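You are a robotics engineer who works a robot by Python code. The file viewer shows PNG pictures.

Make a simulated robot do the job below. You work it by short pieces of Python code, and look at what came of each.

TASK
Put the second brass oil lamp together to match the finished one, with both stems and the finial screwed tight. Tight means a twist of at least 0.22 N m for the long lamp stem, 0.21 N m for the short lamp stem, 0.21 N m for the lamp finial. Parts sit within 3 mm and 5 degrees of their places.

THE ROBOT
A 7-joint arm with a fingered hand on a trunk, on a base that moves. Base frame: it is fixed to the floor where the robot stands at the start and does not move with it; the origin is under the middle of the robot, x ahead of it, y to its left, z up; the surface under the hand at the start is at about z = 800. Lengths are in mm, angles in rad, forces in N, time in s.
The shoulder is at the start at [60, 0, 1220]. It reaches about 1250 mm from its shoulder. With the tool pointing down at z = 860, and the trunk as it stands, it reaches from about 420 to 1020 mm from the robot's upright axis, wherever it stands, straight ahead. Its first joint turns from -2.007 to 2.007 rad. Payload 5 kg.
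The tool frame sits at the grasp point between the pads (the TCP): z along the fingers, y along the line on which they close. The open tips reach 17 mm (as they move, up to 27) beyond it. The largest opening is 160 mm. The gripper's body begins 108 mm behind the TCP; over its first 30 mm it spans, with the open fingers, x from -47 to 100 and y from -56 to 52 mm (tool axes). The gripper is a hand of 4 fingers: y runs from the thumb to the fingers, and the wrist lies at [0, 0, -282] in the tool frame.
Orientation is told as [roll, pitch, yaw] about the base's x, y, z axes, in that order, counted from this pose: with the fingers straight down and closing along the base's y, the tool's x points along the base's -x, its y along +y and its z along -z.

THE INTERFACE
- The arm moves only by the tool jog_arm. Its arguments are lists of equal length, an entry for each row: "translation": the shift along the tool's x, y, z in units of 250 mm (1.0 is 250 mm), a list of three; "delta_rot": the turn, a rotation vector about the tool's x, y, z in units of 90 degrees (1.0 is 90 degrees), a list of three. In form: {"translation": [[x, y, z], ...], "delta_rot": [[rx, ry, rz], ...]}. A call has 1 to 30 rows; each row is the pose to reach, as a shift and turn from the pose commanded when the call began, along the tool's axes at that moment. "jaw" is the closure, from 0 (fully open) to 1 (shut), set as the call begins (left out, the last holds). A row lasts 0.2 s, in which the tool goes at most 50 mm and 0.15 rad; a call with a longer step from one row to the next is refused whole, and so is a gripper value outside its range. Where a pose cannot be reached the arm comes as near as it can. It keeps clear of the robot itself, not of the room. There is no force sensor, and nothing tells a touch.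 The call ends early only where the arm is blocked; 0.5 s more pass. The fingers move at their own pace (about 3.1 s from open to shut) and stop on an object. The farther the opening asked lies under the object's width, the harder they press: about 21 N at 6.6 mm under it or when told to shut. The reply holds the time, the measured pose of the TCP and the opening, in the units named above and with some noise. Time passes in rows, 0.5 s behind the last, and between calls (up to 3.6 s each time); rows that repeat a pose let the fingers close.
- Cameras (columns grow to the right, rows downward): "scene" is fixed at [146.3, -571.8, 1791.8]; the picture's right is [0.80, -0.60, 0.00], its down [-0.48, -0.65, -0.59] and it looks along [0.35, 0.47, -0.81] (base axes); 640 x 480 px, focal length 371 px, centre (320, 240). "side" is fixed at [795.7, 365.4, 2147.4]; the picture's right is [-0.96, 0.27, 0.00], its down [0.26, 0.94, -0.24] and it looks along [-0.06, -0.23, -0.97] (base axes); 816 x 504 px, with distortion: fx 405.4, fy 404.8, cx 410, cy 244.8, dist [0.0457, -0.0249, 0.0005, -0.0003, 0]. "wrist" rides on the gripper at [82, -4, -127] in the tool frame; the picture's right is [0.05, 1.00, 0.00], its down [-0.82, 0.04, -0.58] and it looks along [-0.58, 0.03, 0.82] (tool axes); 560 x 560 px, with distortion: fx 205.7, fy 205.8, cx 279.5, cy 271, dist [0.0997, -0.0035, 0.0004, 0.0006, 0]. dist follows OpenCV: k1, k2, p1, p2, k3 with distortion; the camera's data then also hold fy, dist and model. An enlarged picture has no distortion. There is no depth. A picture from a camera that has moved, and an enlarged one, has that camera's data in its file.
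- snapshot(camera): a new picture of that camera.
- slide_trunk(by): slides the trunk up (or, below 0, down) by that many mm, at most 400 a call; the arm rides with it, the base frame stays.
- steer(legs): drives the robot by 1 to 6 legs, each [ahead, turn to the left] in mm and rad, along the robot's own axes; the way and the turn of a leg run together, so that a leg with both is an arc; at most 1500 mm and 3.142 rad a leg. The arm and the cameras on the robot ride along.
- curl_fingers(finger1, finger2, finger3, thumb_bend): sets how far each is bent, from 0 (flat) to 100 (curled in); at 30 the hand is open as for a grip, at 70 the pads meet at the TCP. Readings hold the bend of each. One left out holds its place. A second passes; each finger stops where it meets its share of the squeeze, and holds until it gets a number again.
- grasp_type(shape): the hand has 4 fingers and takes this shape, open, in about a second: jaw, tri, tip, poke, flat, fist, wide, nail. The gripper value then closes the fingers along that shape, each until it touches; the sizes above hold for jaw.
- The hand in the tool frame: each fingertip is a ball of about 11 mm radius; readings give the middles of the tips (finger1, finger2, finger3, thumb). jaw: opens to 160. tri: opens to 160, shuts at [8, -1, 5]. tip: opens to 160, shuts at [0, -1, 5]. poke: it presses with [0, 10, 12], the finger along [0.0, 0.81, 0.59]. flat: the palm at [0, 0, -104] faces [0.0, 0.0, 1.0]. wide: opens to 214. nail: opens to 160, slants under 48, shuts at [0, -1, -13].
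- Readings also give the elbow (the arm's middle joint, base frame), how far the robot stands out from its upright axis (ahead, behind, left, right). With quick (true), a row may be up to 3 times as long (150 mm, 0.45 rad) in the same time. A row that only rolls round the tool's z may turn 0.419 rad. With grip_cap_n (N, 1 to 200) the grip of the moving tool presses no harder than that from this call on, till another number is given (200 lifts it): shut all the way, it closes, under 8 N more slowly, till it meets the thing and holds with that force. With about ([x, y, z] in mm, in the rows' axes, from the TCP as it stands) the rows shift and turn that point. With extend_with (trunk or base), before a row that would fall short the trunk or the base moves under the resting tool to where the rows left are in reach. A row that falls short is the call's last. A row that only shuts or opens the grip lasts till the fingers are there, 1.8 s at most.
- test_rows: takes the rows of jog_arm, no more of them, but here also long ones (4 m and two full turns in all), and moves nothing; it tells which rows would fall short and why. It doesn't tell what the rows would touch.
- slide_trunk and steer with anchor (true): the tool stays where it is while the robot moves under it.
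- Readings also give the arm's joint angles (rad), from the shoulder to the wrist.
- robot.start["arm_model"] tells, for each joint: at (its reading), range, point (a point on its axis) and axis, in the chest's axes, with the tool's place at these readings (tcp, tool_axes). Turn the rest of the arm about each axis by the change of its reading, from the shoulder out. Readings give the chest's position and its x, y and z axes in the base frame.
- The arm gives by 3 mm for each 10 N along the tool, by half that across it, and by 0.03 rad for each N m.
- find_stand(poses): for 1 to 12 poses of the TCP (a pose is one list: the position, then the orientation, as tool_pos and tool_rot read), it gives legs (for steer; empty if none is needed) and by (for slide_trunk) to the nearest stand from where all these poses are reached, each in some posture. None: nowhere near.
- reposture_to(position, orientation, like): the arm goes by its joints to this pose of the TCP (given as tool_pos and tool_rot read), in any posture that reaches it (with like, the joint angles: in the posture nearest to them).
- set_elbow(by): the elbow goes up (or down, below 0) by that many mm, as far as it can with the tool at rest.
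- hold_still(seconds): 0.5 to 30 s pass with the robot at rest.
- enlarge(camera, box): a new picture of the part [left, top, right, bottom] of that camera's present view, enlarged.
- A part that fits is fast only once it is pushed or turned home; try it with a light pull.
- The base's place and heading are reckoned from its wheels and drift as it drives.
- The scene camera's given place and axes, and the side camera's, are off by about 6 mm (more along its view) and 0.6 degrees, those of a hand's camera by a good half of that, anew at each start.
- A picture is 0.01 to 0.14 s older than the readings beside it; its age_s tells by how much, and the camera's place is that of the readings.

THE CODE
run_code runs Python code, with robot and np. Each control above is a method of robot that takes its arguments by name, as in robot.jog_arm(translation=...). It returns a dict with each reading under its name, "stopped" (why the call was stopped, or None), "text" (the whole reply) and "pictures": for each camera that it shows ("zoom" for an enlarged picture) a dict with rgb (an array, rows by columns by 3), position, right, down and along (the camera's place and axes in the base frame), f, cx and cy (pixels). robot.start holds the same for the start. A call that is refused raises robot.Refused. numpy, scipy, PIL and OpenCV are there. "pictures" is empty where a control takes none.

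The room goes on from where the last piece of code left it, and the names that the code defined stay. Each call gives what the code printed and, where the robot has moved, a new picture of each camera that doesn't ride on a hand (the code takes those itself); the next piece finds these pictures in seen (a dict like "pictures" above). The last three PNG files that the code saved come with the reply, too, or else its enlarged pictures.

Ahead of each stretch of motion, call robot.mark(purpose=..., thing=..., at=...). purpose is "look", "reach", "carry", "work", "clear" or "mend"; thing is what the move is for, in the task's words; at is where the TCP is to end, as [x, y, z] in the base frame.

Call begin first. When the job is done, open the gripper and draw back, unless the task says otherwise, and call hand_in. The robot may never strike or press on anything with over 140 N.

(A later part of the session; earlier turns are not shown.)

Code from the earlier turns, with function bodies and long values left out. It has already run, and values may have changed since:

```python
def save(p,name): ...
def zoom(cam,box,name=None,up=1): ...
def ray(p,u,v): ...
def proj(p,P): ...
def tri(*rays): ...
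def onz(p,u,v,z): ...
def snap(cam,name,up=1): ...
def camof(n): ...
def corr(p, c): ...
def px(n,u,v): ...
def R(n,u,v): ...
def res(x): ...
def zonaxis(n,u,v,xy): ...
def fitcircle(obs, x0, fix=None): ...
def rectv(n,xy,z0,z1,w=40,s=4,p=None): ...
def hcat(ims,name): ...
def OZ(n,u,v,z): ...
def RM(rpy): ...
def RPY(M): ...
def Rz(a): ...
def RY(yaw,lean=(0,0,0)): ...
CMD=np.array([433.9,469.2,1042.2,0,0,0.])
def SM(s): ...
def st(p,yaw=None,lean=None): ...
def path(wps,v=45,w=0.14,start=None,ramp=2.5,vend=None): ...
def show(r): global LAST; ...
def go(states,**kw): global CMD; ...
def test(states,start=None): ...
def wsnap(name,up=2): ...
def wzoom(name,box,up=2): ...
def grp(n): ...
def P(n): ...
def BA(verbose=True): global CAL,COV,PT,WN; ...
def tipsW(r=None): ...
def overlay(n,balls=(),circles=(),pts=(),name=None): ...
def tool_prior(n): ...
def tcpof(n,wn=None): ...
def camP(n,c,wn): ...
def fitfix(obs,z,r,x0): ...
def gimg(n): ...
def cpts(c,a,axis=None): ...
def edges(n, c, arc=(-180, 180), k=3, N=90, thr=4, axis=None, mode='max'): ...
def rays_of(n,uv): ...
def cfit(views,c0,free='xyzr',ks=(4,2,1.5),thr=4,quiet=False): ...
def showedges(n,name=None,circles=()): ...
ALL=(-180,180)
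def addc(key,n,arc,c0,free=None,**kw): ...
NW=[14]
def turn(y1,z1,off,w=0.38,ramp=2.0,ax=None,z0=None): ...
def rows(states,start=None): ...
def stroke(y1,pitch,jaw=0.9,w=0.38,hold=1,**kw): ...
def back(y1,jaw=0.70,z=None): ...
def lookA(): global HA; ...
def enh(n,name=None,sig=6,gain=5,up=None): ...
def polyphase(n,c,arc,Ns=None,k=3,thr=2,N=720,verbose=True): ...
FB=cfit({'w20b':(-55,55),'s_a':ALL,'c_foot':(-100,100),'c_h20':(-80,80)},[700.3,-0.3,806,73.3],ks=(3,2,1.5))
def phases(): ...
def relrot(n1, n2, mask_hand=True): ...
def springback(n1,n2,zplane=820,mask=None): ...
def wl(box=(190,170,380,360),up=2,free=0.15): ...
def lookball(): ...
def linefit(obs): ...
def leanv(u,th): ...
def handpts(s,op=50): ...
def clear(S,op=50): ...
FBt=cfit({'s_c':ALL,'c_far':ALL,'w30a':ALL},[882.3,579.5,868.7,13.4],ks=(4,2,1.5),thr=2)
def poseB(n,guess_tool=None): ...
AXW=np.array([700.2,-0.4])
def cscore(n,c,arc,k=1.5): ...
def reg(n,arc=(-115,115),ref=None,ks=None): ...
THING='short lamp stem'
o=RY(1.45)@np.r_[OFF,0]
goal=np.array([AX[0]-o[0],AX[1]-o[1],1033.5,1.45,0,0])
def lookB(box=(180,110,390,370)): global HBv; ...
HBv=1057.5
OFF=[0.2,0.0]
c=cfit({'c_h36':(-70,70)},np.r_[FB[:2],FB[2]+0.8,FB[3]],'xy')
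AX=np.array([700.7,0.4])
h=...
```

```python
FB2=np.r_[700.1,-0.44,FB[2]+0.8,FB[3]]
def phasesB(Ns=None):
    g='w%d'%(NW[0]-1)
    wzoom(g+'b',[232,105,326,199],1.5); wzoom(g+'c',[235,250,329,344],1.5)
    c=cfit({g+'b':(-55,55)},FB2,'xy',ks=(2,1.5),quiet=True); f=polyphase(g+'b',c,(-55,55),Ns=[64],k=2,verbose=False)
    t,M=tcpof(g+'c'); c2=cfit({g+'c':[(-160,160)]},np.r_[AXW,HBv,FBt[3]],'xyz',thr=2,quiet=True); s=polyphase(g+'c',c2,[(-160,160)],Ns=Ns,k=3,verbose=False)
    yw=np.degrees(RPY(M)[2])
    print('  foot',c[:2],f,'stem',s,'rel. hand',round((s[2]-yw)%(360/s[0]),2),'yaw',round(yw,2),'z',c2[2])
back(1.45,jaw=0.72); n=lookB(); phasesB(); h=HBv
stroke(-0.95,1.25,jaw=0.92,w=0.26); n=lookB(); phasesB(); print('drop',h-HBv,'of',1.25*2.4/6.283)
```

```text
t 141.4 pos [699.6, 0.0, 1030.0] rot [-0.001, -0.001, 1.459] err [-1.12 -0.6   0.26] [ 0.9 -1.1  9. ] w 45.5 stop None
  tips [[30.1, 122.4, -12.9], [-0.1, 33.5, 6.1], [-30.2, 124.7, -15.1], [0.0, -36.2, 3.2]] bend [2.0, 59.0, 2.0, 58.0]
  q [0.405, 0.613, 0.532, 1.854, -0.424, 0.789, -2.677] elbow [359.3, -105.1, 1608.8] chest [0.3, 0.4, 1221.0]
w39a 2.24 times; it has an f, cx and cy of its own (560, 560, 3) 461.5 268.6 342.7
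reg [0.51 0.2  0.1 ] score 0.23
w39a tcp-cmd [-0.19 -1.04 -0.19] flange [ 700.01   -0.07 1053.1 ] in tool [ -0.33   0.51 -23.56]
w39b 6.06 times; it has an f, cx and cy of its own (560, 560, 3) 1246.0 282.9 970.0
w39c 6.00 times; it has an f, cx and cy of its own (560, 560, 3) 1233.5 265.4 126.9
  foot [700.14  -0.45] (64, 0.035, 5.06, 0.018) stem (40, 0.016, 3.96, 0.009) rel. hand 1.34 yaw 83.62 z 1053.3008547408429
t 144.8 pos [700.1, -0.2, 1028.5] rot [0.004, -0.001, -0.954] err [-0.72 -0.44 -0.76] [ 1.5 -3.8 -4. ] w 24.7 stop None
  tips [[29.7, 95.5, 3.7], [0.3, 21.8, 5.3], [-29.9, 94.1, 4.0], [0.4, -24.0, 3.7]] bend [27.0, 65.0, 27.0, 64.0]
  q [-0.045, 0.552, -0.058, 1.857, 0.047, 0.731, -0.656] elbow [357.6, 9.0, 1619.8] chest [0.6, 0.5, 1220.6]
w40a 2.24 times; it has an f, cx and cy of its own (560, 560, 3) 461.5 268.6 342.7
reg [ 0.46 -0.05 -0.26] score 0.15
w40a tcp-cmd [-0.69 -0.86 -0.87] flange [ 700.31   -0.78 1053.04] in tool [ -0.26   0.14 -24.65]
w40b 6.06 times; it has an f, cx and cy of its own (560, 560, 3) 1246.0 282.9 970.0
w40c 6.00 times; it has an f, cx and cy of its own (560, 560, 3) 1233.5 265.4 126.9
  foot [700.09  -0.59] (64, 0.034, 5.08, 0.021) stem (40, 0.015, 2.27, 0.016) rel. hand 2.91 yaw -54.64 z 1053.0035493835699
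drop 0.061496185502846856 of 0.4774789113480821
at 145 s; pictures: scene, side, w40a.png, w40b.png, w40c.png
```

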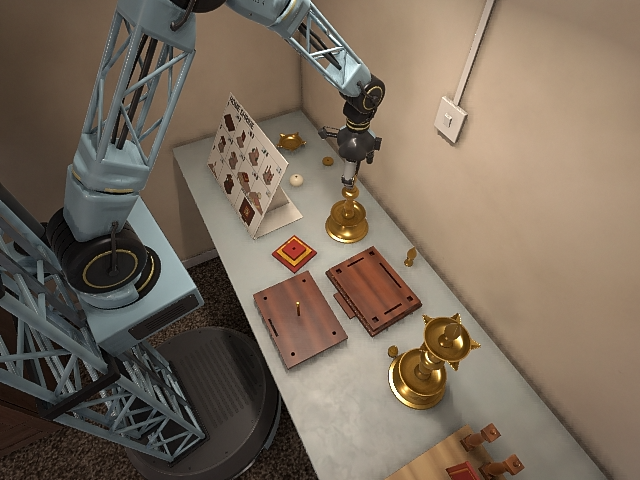

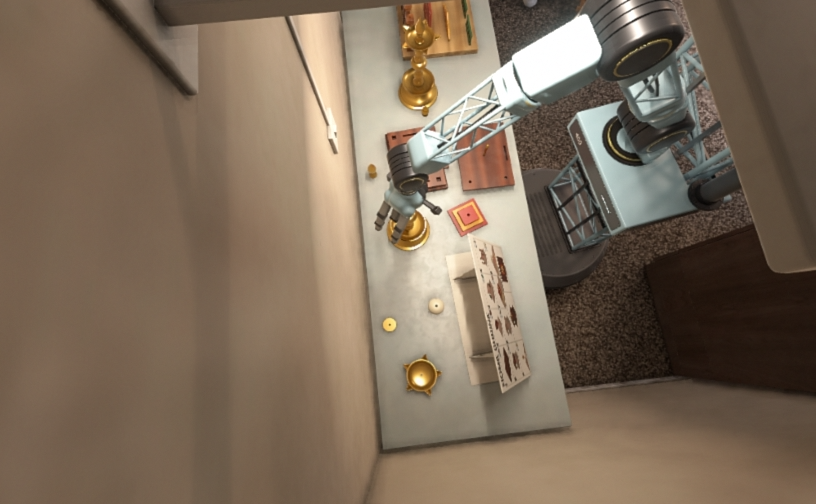

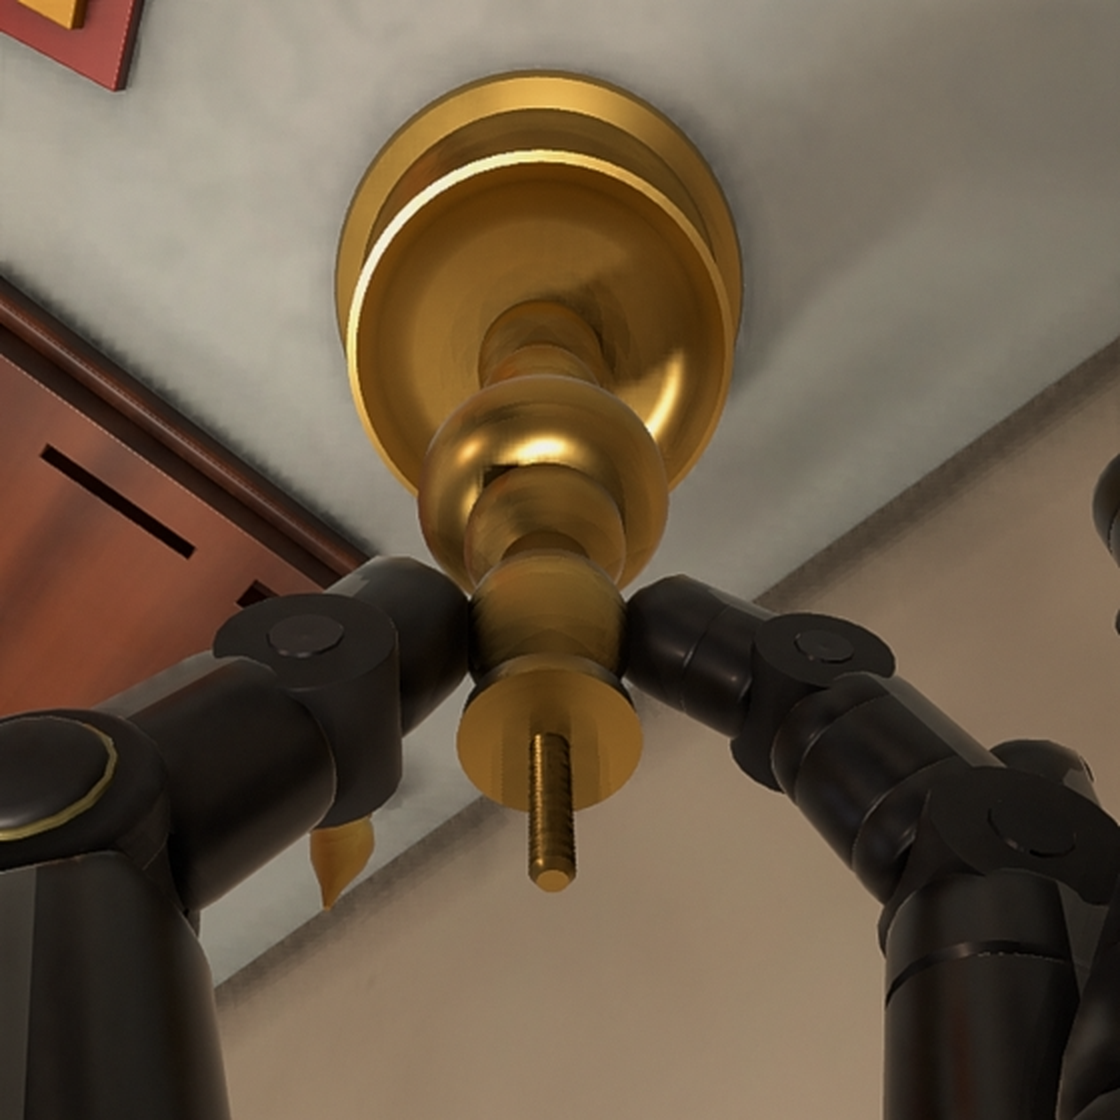

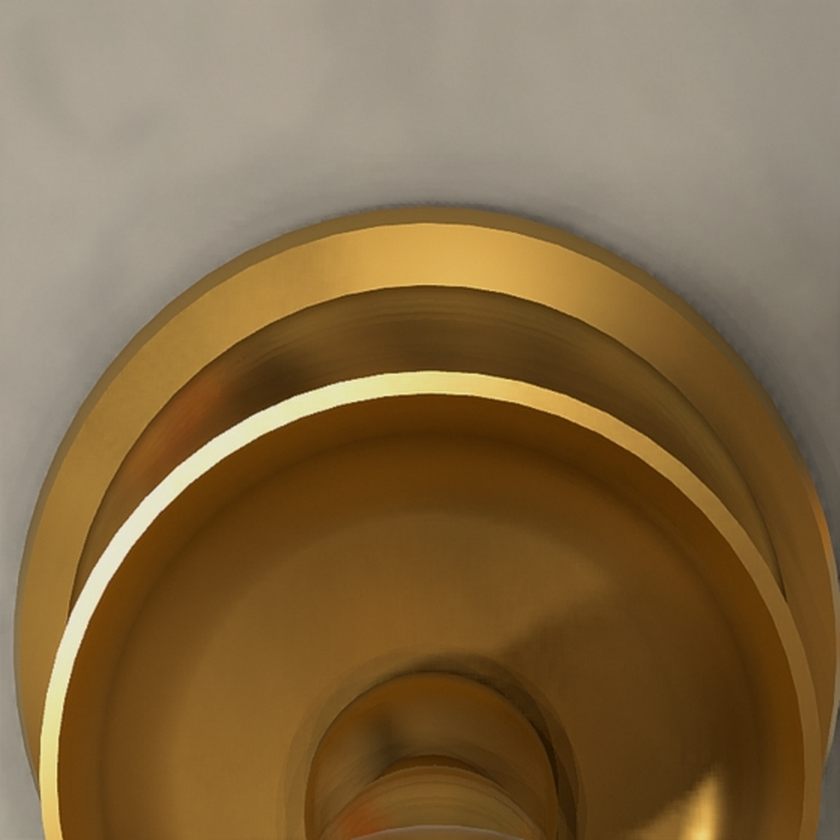

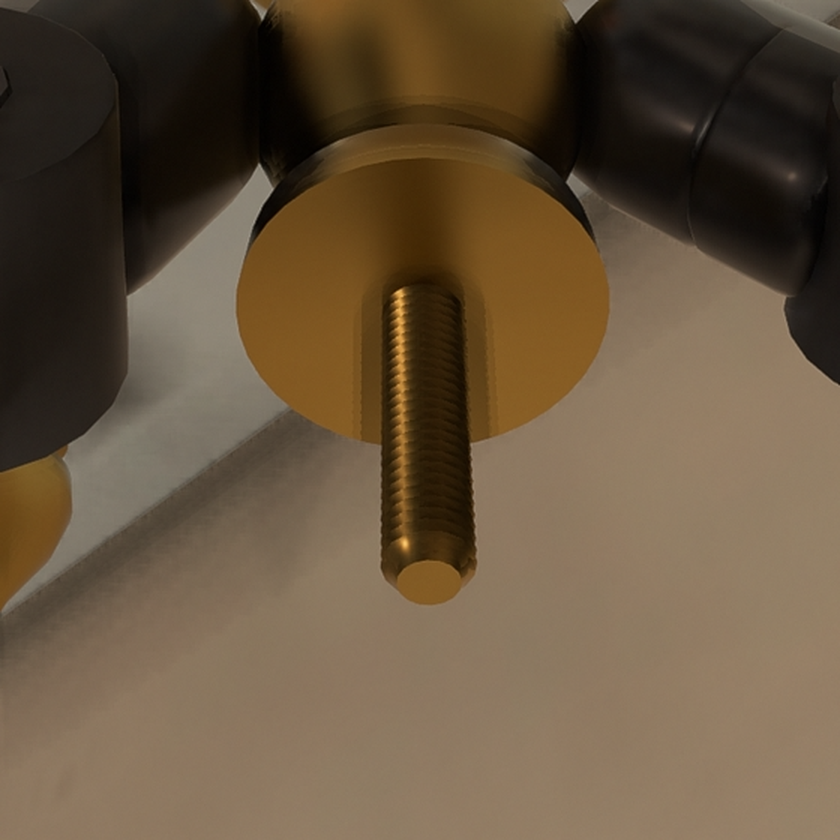

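```python
h=HBv; stroke(-0.95-2.12,1.25,jaw=0.92,w=0.24,hold=0); n=lookB(); phasesB([40]); print('drop',h-HBv,'of',1.25*2.12/6.283)
wsnap(n[:-1]+'f',2)
```

```text
t 147.3 pos [699.6, 0.1, 1028.1] rot [0.0, 0.004, -3.07] err [-0.9  -0.29 -0.74] [ 0.3 -4.   0. ] w 24.5 stop None
  tips [[29.7, 95.5, 3.7], [0.3, 21.8, 5.3], [-29.9, 94.1, 4.0], [0.4, -24.0, 3.7]] bend [27.0, 65.0, 27.0, 64.0]
  q [-0.438, 0.625, -0.578, 1.857, 0.464, 0.792, 1.117] elbow [361.1, 115.2, 1602.8] chest [0.3, 0.8, 1221.4]
w41a 2.24 times; it has an f, cx and cy of its own (560, 560, 3) 461.5 268.6 342.7
reg [ 0.28 -0.23 -0.28] score 0.22
w41a tcp-cmd [-0.56 -0.98 -1.3 ] flange [ 699.65   -0.71 1052.09] in tool [ -0.24   0.12 -24.55]
w41b 6.06 times; it has an f, cx and cy of its own (560, 560, 3) 1246.0 282.9 970.0
w41c 6.00 times; it has an f, cx and cy of its own (560, 560, 3) 1233.5 265.4 126.9
  foot [699.91  -0.51] (64, 0.036, 5.09, 0.02) stem (40, 0.015, 7.18, 0.013) rel. hand 3.08 yaw -175.9 z 1052.1608140338024
drop 0.9505056740995315 of 0.4217730383574726
at 147 s; pictures: scene, side, w41b.png, w41c.png, w41f.png
```

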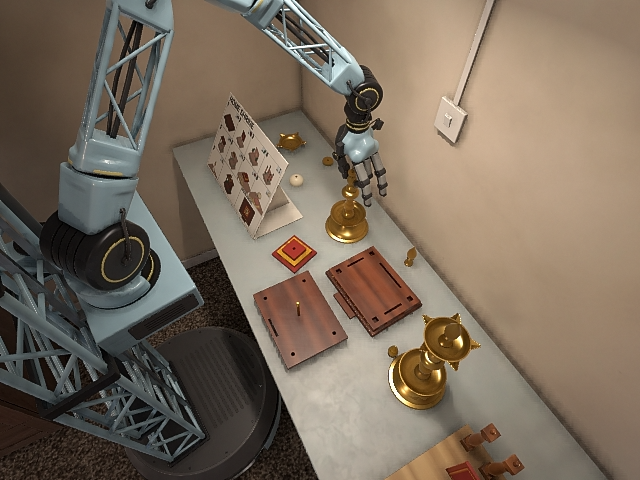

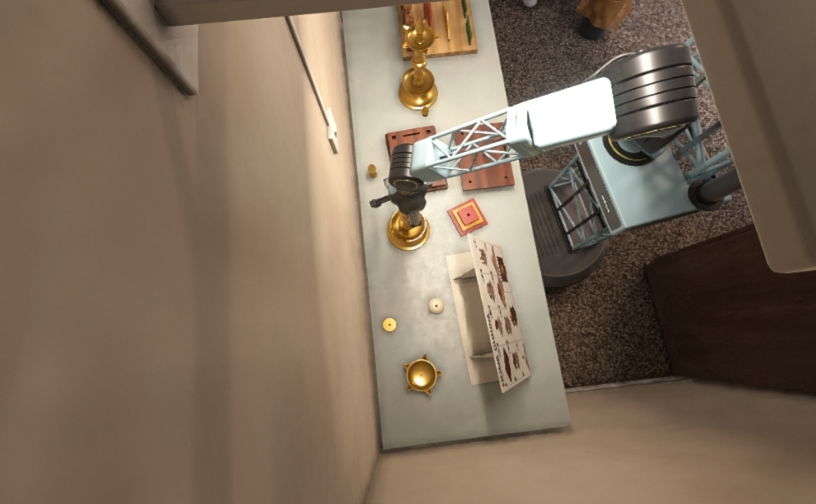

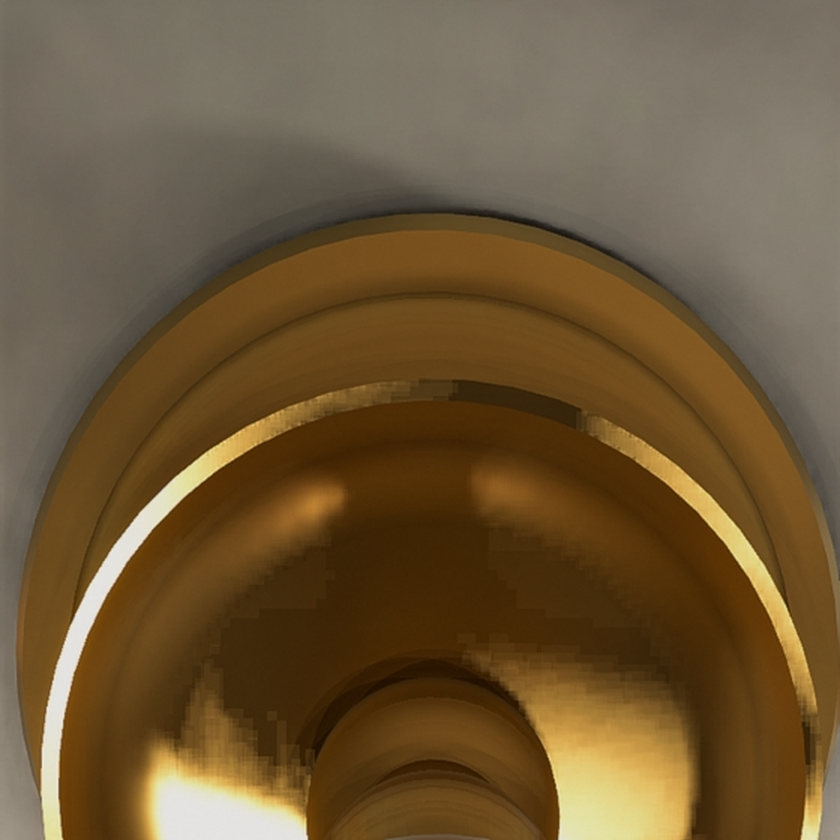

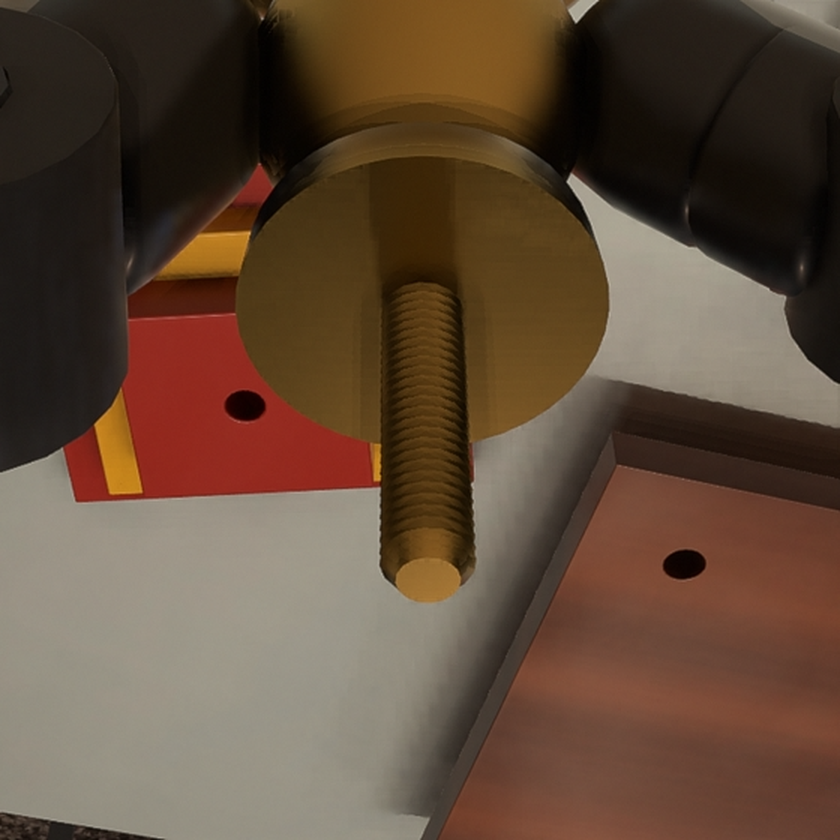

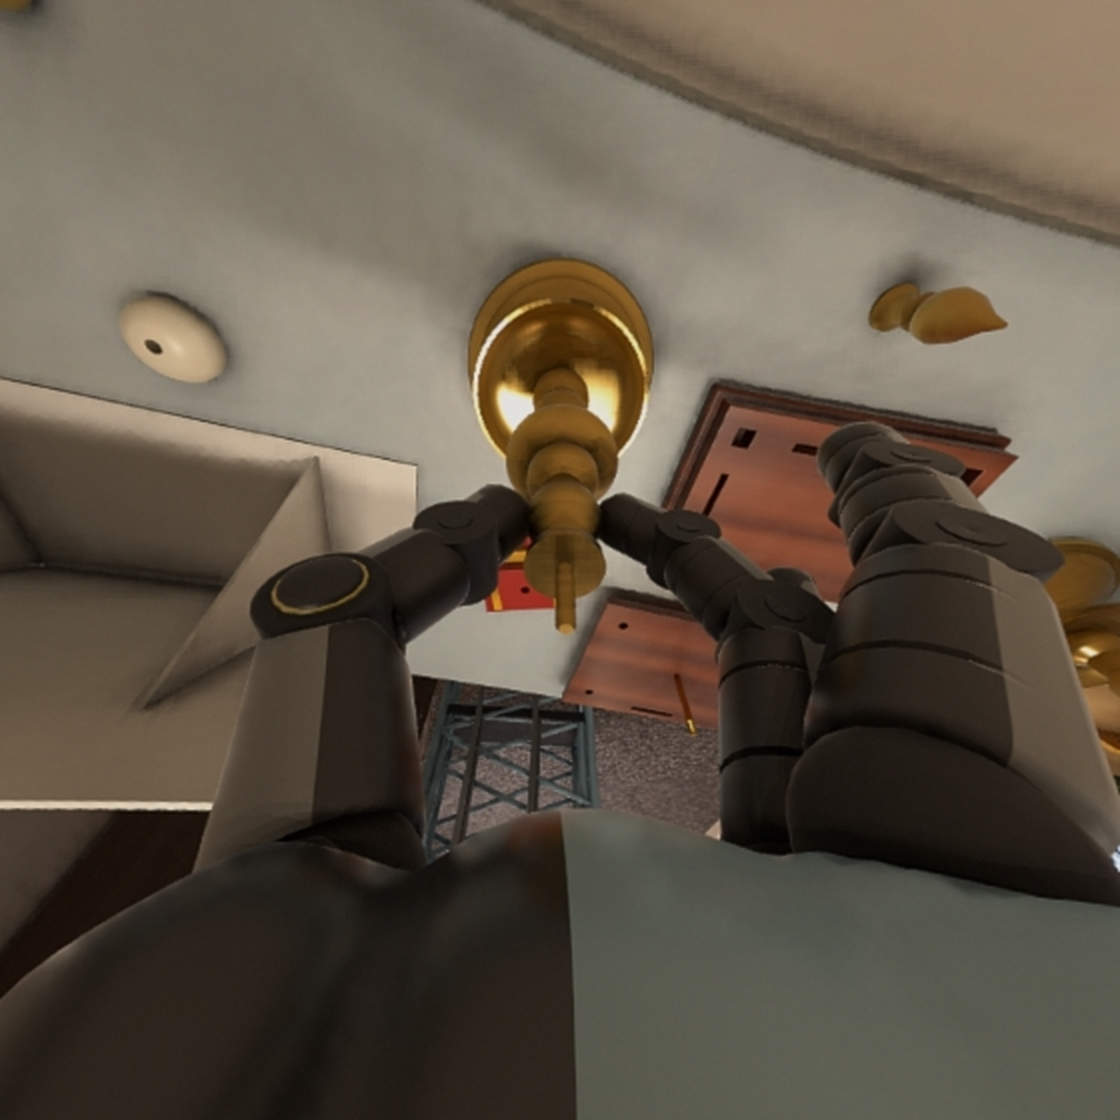

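```python
h=HBv; stroke(CMD[3]-1.806,1.25,jaw=0.92,w=0.22,hold=0); n=lookB(); phasesB([40]); print('drop',h-HBv,'of',1.25*1.8/6.283)
wsnap(n[:-1]+'f',2)
```

```text
t 149.6 pos [701.2, 0.6, 1027.9] rot [-0.002, 0.002, 1.398] err [ 0.47  0.   -0.58] [-2.3 -1.6 -9.2] w 24.5 stop None
  tips [[29.7, 95.5, 3.7], [0.3, 21.8, 5.3], [-30.2, 94.1, 4.6], [0.4, -24.0, 3.7]] bend [27.0, 65.0, 27.0, 64.0]
  q [-0.709, 0.803, -0.988, 1.857, 0.824, 0.955, 2.653] elbow [365.3, 215.4, 1551.4] chest [0.5, 0.8, 1221.2]
w42a 2.24 times; it has an f, cx and cy of its own (560, 560, 3) 461.5 268.6 342.7
reg [-0.48 -0.84  0.05] score 0.22
w42a tcp-cmd [-0.69 -0.87 -0.76] flange [ 700.12   -0.03 1052.03] in tool [ -0.21  -0.1  -24.31]
w42b 6.06 times; it has an f, cx and cy of its own (560, 560, 3) 1246.0 282.9 970.0
w42c 6.00 times; it has an f, cx and cy of its own (560, 560, 3) 1233.5 265.4 126.9
  foot [700.11  -0.49] (64, 0.032, 4.96, 0.015) stem (40, 0.016, 2.88, 0.012) rel. hand 3.68 yaw 80.2 z 1052.158975135342
drop 0.066754778414861 of 0.3581091835110616
at 150 s; pictures: scene, side, w42b.png, w42c.png, w42f.png
```

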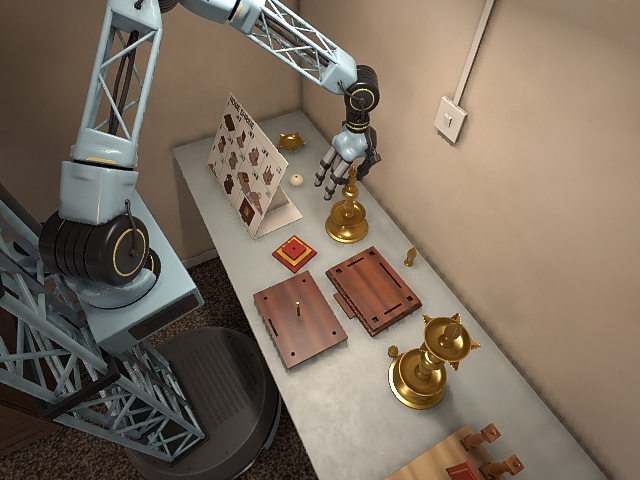

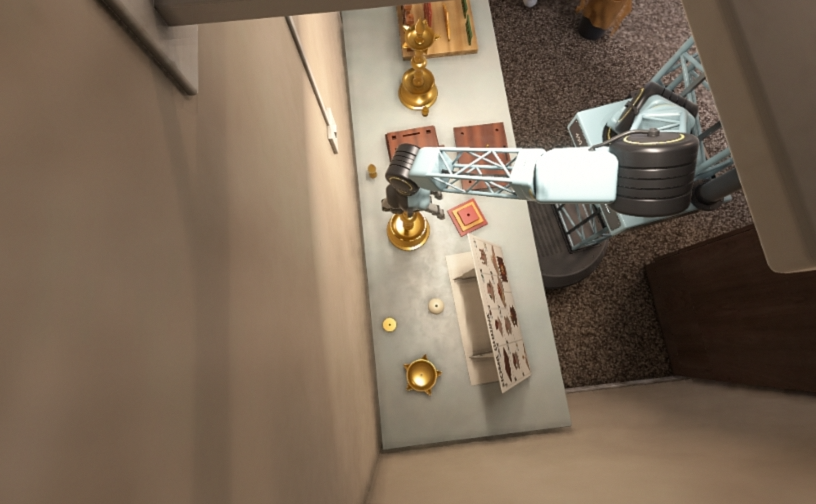

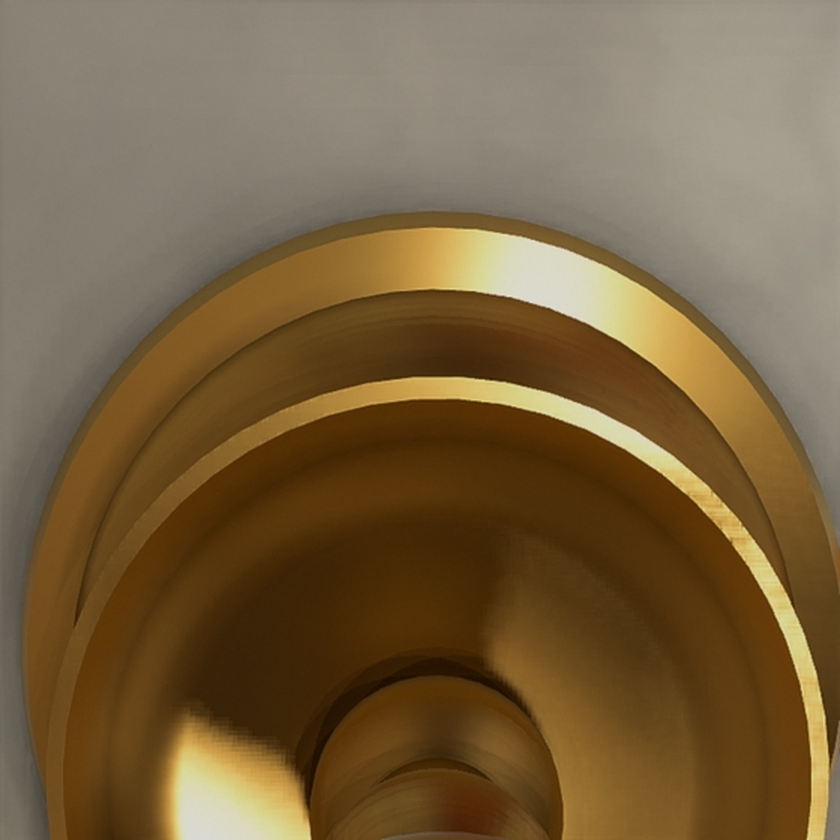

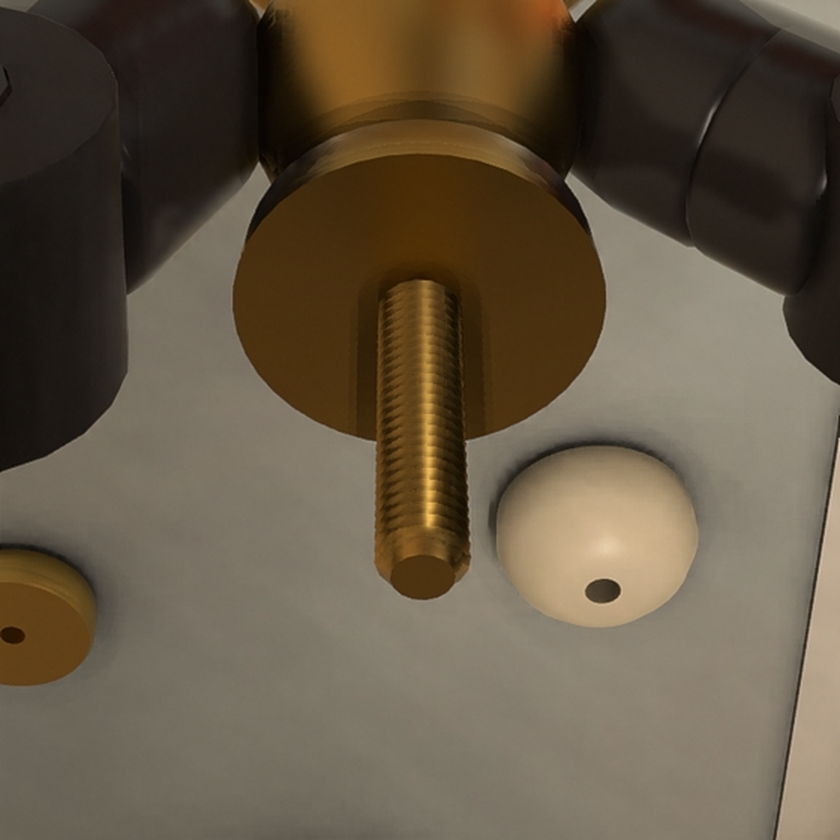

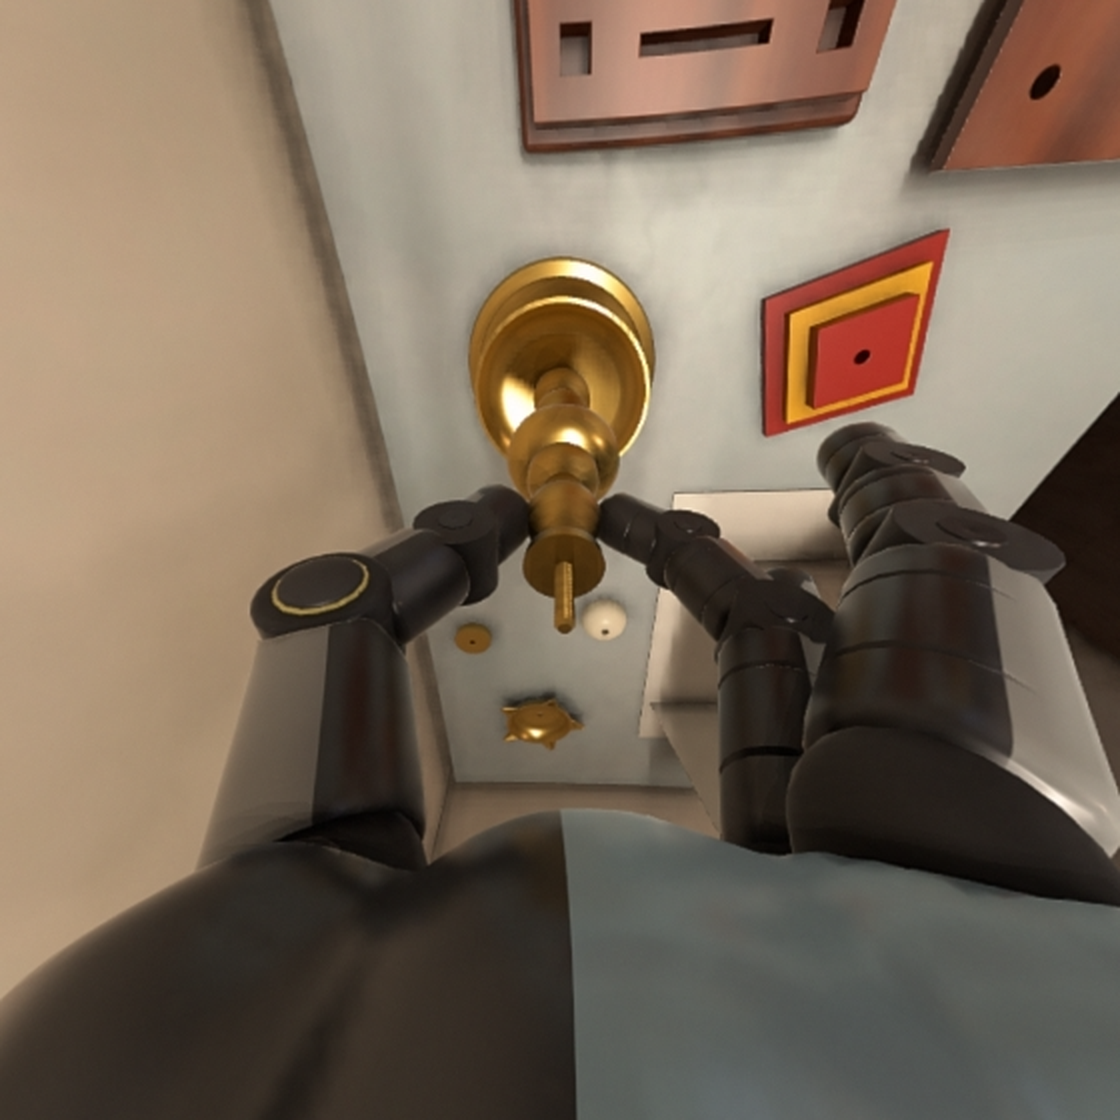

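```python
back(1.2,jaw=0.72); n=lookB(); phasesB([40]); h=HBv
stroke(1.2-1.335,1.0,jaw=0.92,w=0.2,hold=2); n=lookB(); phasesB([40]); print('drop',h-HBv,'of',1.25*1.335/6.283)
wsnap(n[:-1]+'f',2)
```

```text
t 154.8 pos [700.8, 0.1, 1027.2] rot [0.003, 0.003, 1.204] err [ 0.03 -0.49 -1.28] [-1.7  3.9  4. ] w 45.7 stop None
  tips [[29.9, 122.1, -12.5], [-0.3, 32.4, 5.7], [-29.7, 124.3, -14.3], [0.0, -34.6, 4.2]] bend [2.0, 59.0, 2.0, 58.0]
  q [0.347, 0.599, 0.454, 1.852, -0.365, 0.778, -2.473] elbow [359.5, -87.6, 1608.5] chest [0.5, 0.4, 1221.0]
w43a 2.24 times; it has an f, cx and cy of its own (560, 560, 3) 461.5 268.6 342.7
reg [-0.17 -0.64  0.34] score 0.24
w43a tcp-cmd [-0.41 -1.7  -0.26] flange [ 700.24   -0.36 1052.1 ] in tool [ -0.59   0.44 -23.88]
w43b 6.06 times; it has an f, cx and cy of its own (560, 560, 3) 1246.0 282.9 970.0
w43c 6.00 times; it has an f, cx and cy of its own (560, 560, 3) 1233.5 265.4 126.9
  foot [700.12  -0.43] (64, 0.034, 5.01, 0.017) stem (40, 0.015, 2.76, 0.009) rel. hand 5.72 yaw 69.04 z 1052.2284177732984
t 158.1 pos [700.7, 0.1, 1027.6] rot [0.004, -0.002, -0.128] err [-0.2  -0.27 -0.67] [ 3.7 -2.5  7. ] w 25.5 stop None
  tips [[29.5, 93.8, 3.9], [-0.1, 21.1, 6.0], [-30.3, 95.2, 4.0], [0.0, -24.8, 2.6]] bend [28.0, 65.0, 27.0, 63.0]
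  q [0.11, 0.557, 0.141, 1.855, -0.11, 0.733, -1.351] elbow [361.3, -27.1, 1620.9] chest [0.6, 0.7, 1221.0]
w44a 2.24 times; it has an f, cx and cy of its own (560, 560, 3) 461.5 268.6 342.7
reg [-0.1   0.04  0.08] score 0.13
w44a tcp-cmd [-0.02 -0.74 -0.49] flange [ 700.47   -0.76 1052.2 ] in tool [  0.29  -0.38 -24.42]
w44b 6.06 times; it has an f, cx and cy of its own (560, 560, 3) 1246.0 282.9 970.0
w44c 6.00 times; it has an f, cx and cy of its own (560, 560, 3) 1233.5 265.4 126.9
  foot [700.06  -0.47] (64, 0.034, 4.95, 0.019) stem (40, 0.016, 8.46, 0.012) rel. hand 6.8 yaw -7.34 z 1052.1645542619372
drop -0.09754970855055944 of 0.26559764443737066
at 158 s; pictures: scene, side, w44b.png, w44c.png, w44f.png
```

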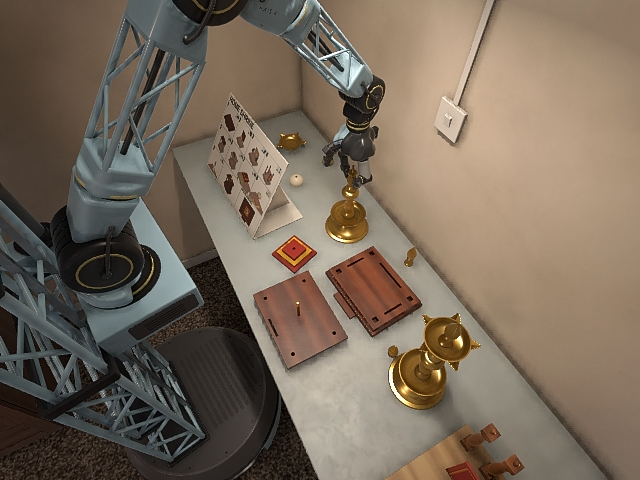

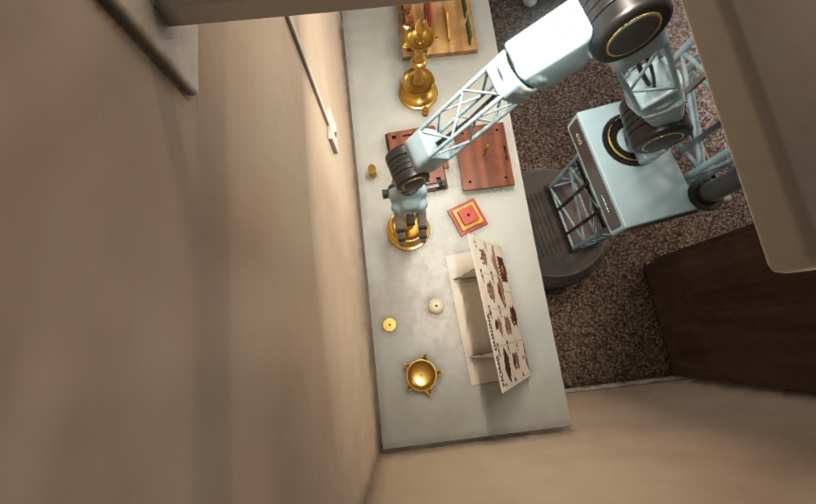

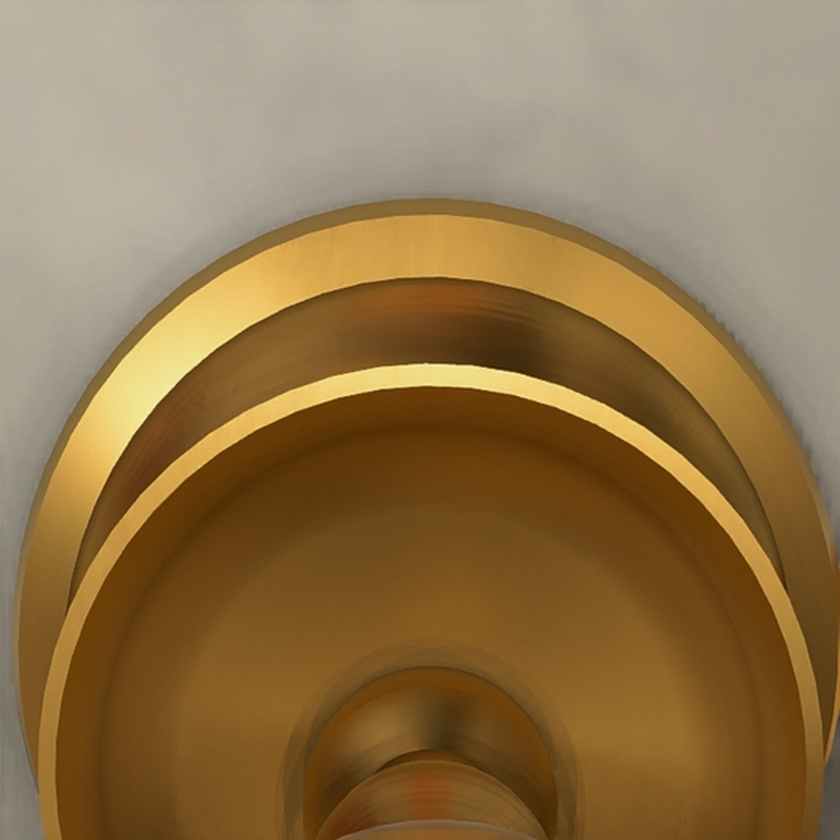

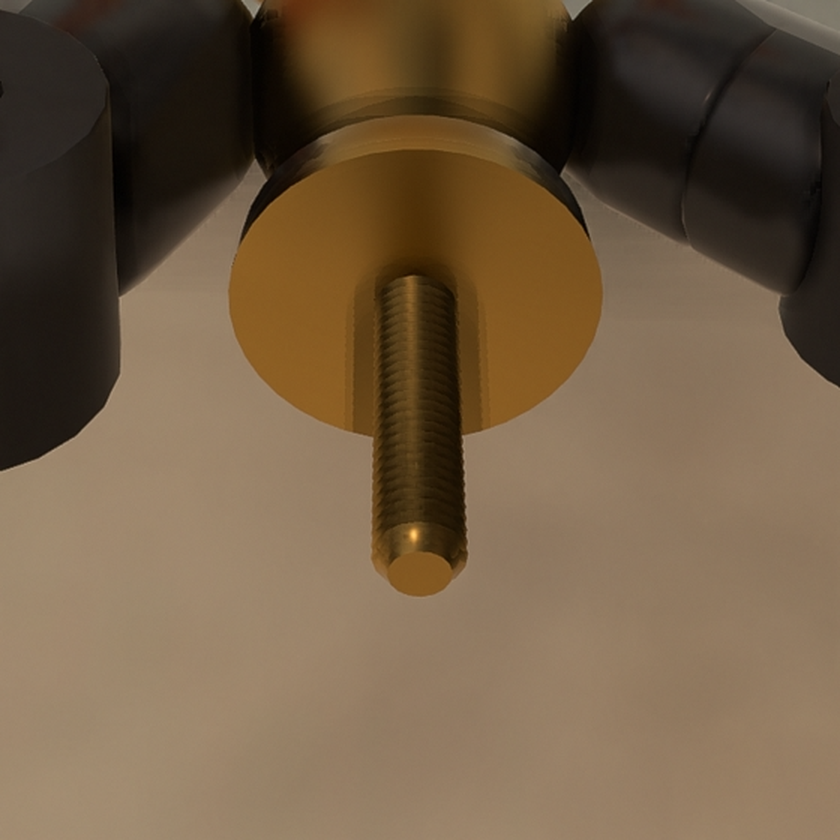

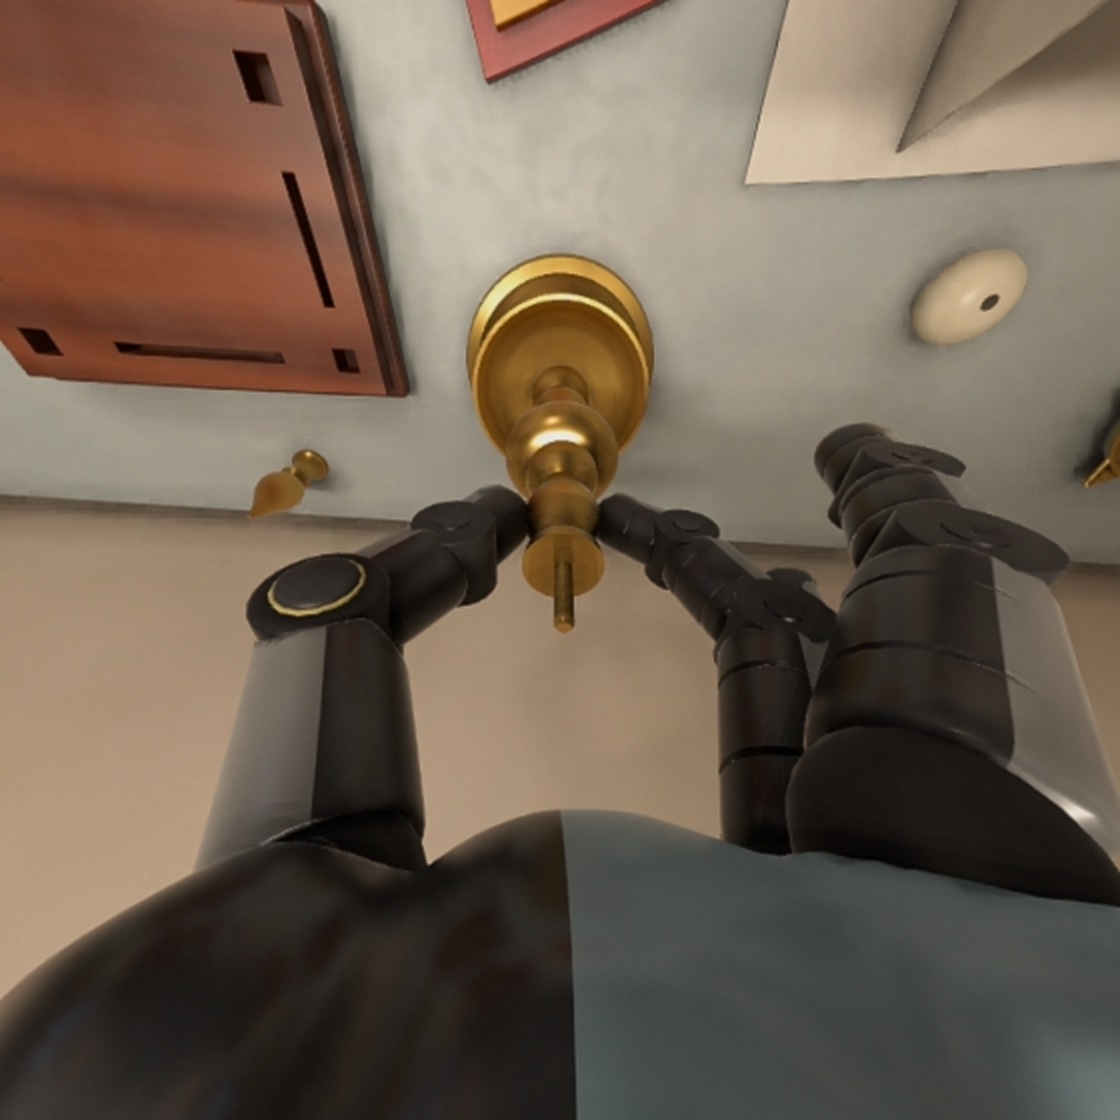

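```python
stroke(CMD[3]-0.55,0.0,jaw=0.92,w=0.12,hold=0); n=lookB(); phasesB([40]); wsnap(n[:-1]+'f',2); nT=n[:-1]+'f'
```

```text
t 159.9 pos [700.3, 0.0, 1026.3] rot [-0.002, -0.002, -0.675] err [-0.55 -0.27 -1.97] [-2.8 -0.3 10. ] w 25.0 stop None
  tips [[29.5, 93.8, 3.9], [-0.1, 21.1, 6.0], [-30.3, 95.2, 4.0], [0.0, -24.8, 2.6]] bend [28.0, 65.0, 27.0, 63.0]
  q [0.007, 0.555, 0.009, 1.852, -0.01, 0.737, -0.887] elbow [359.6, 0.8, 1621.7] chest [0.4, 0.6, 1221.0]
w45a 2.24 times; it has an f, cx and cy of its own (560, 560, 3) 461.5 268.6 342.7
reg [-0.23 -0.41  0.44] score 0.18
w45a tcp-cmd [-0.62 -0.25 -0.7 ] flange [ 700.26   -0.53 1052.04] in tool [ -0.39  -0.48 -24.48]
w45b 6.06 times; it has an f, cx and cy of its own (560, 560, 3) 1246.0 282.9 970.0
w45c 6.00 times; it has an f, cx and cy of its own (560, 560, 3) 1233.5 265.4 126.9
  foot [700.17  -0.68] (64, 0.033, 4.98, 0.022) stem (40, 0.015, 5.5, 0.011) rel. hand 8.17 yaw -38.67 z 1052.0911037528808
at 160 s; pictures: scene, side, w45b.png, w45c.png, w45f.png
```

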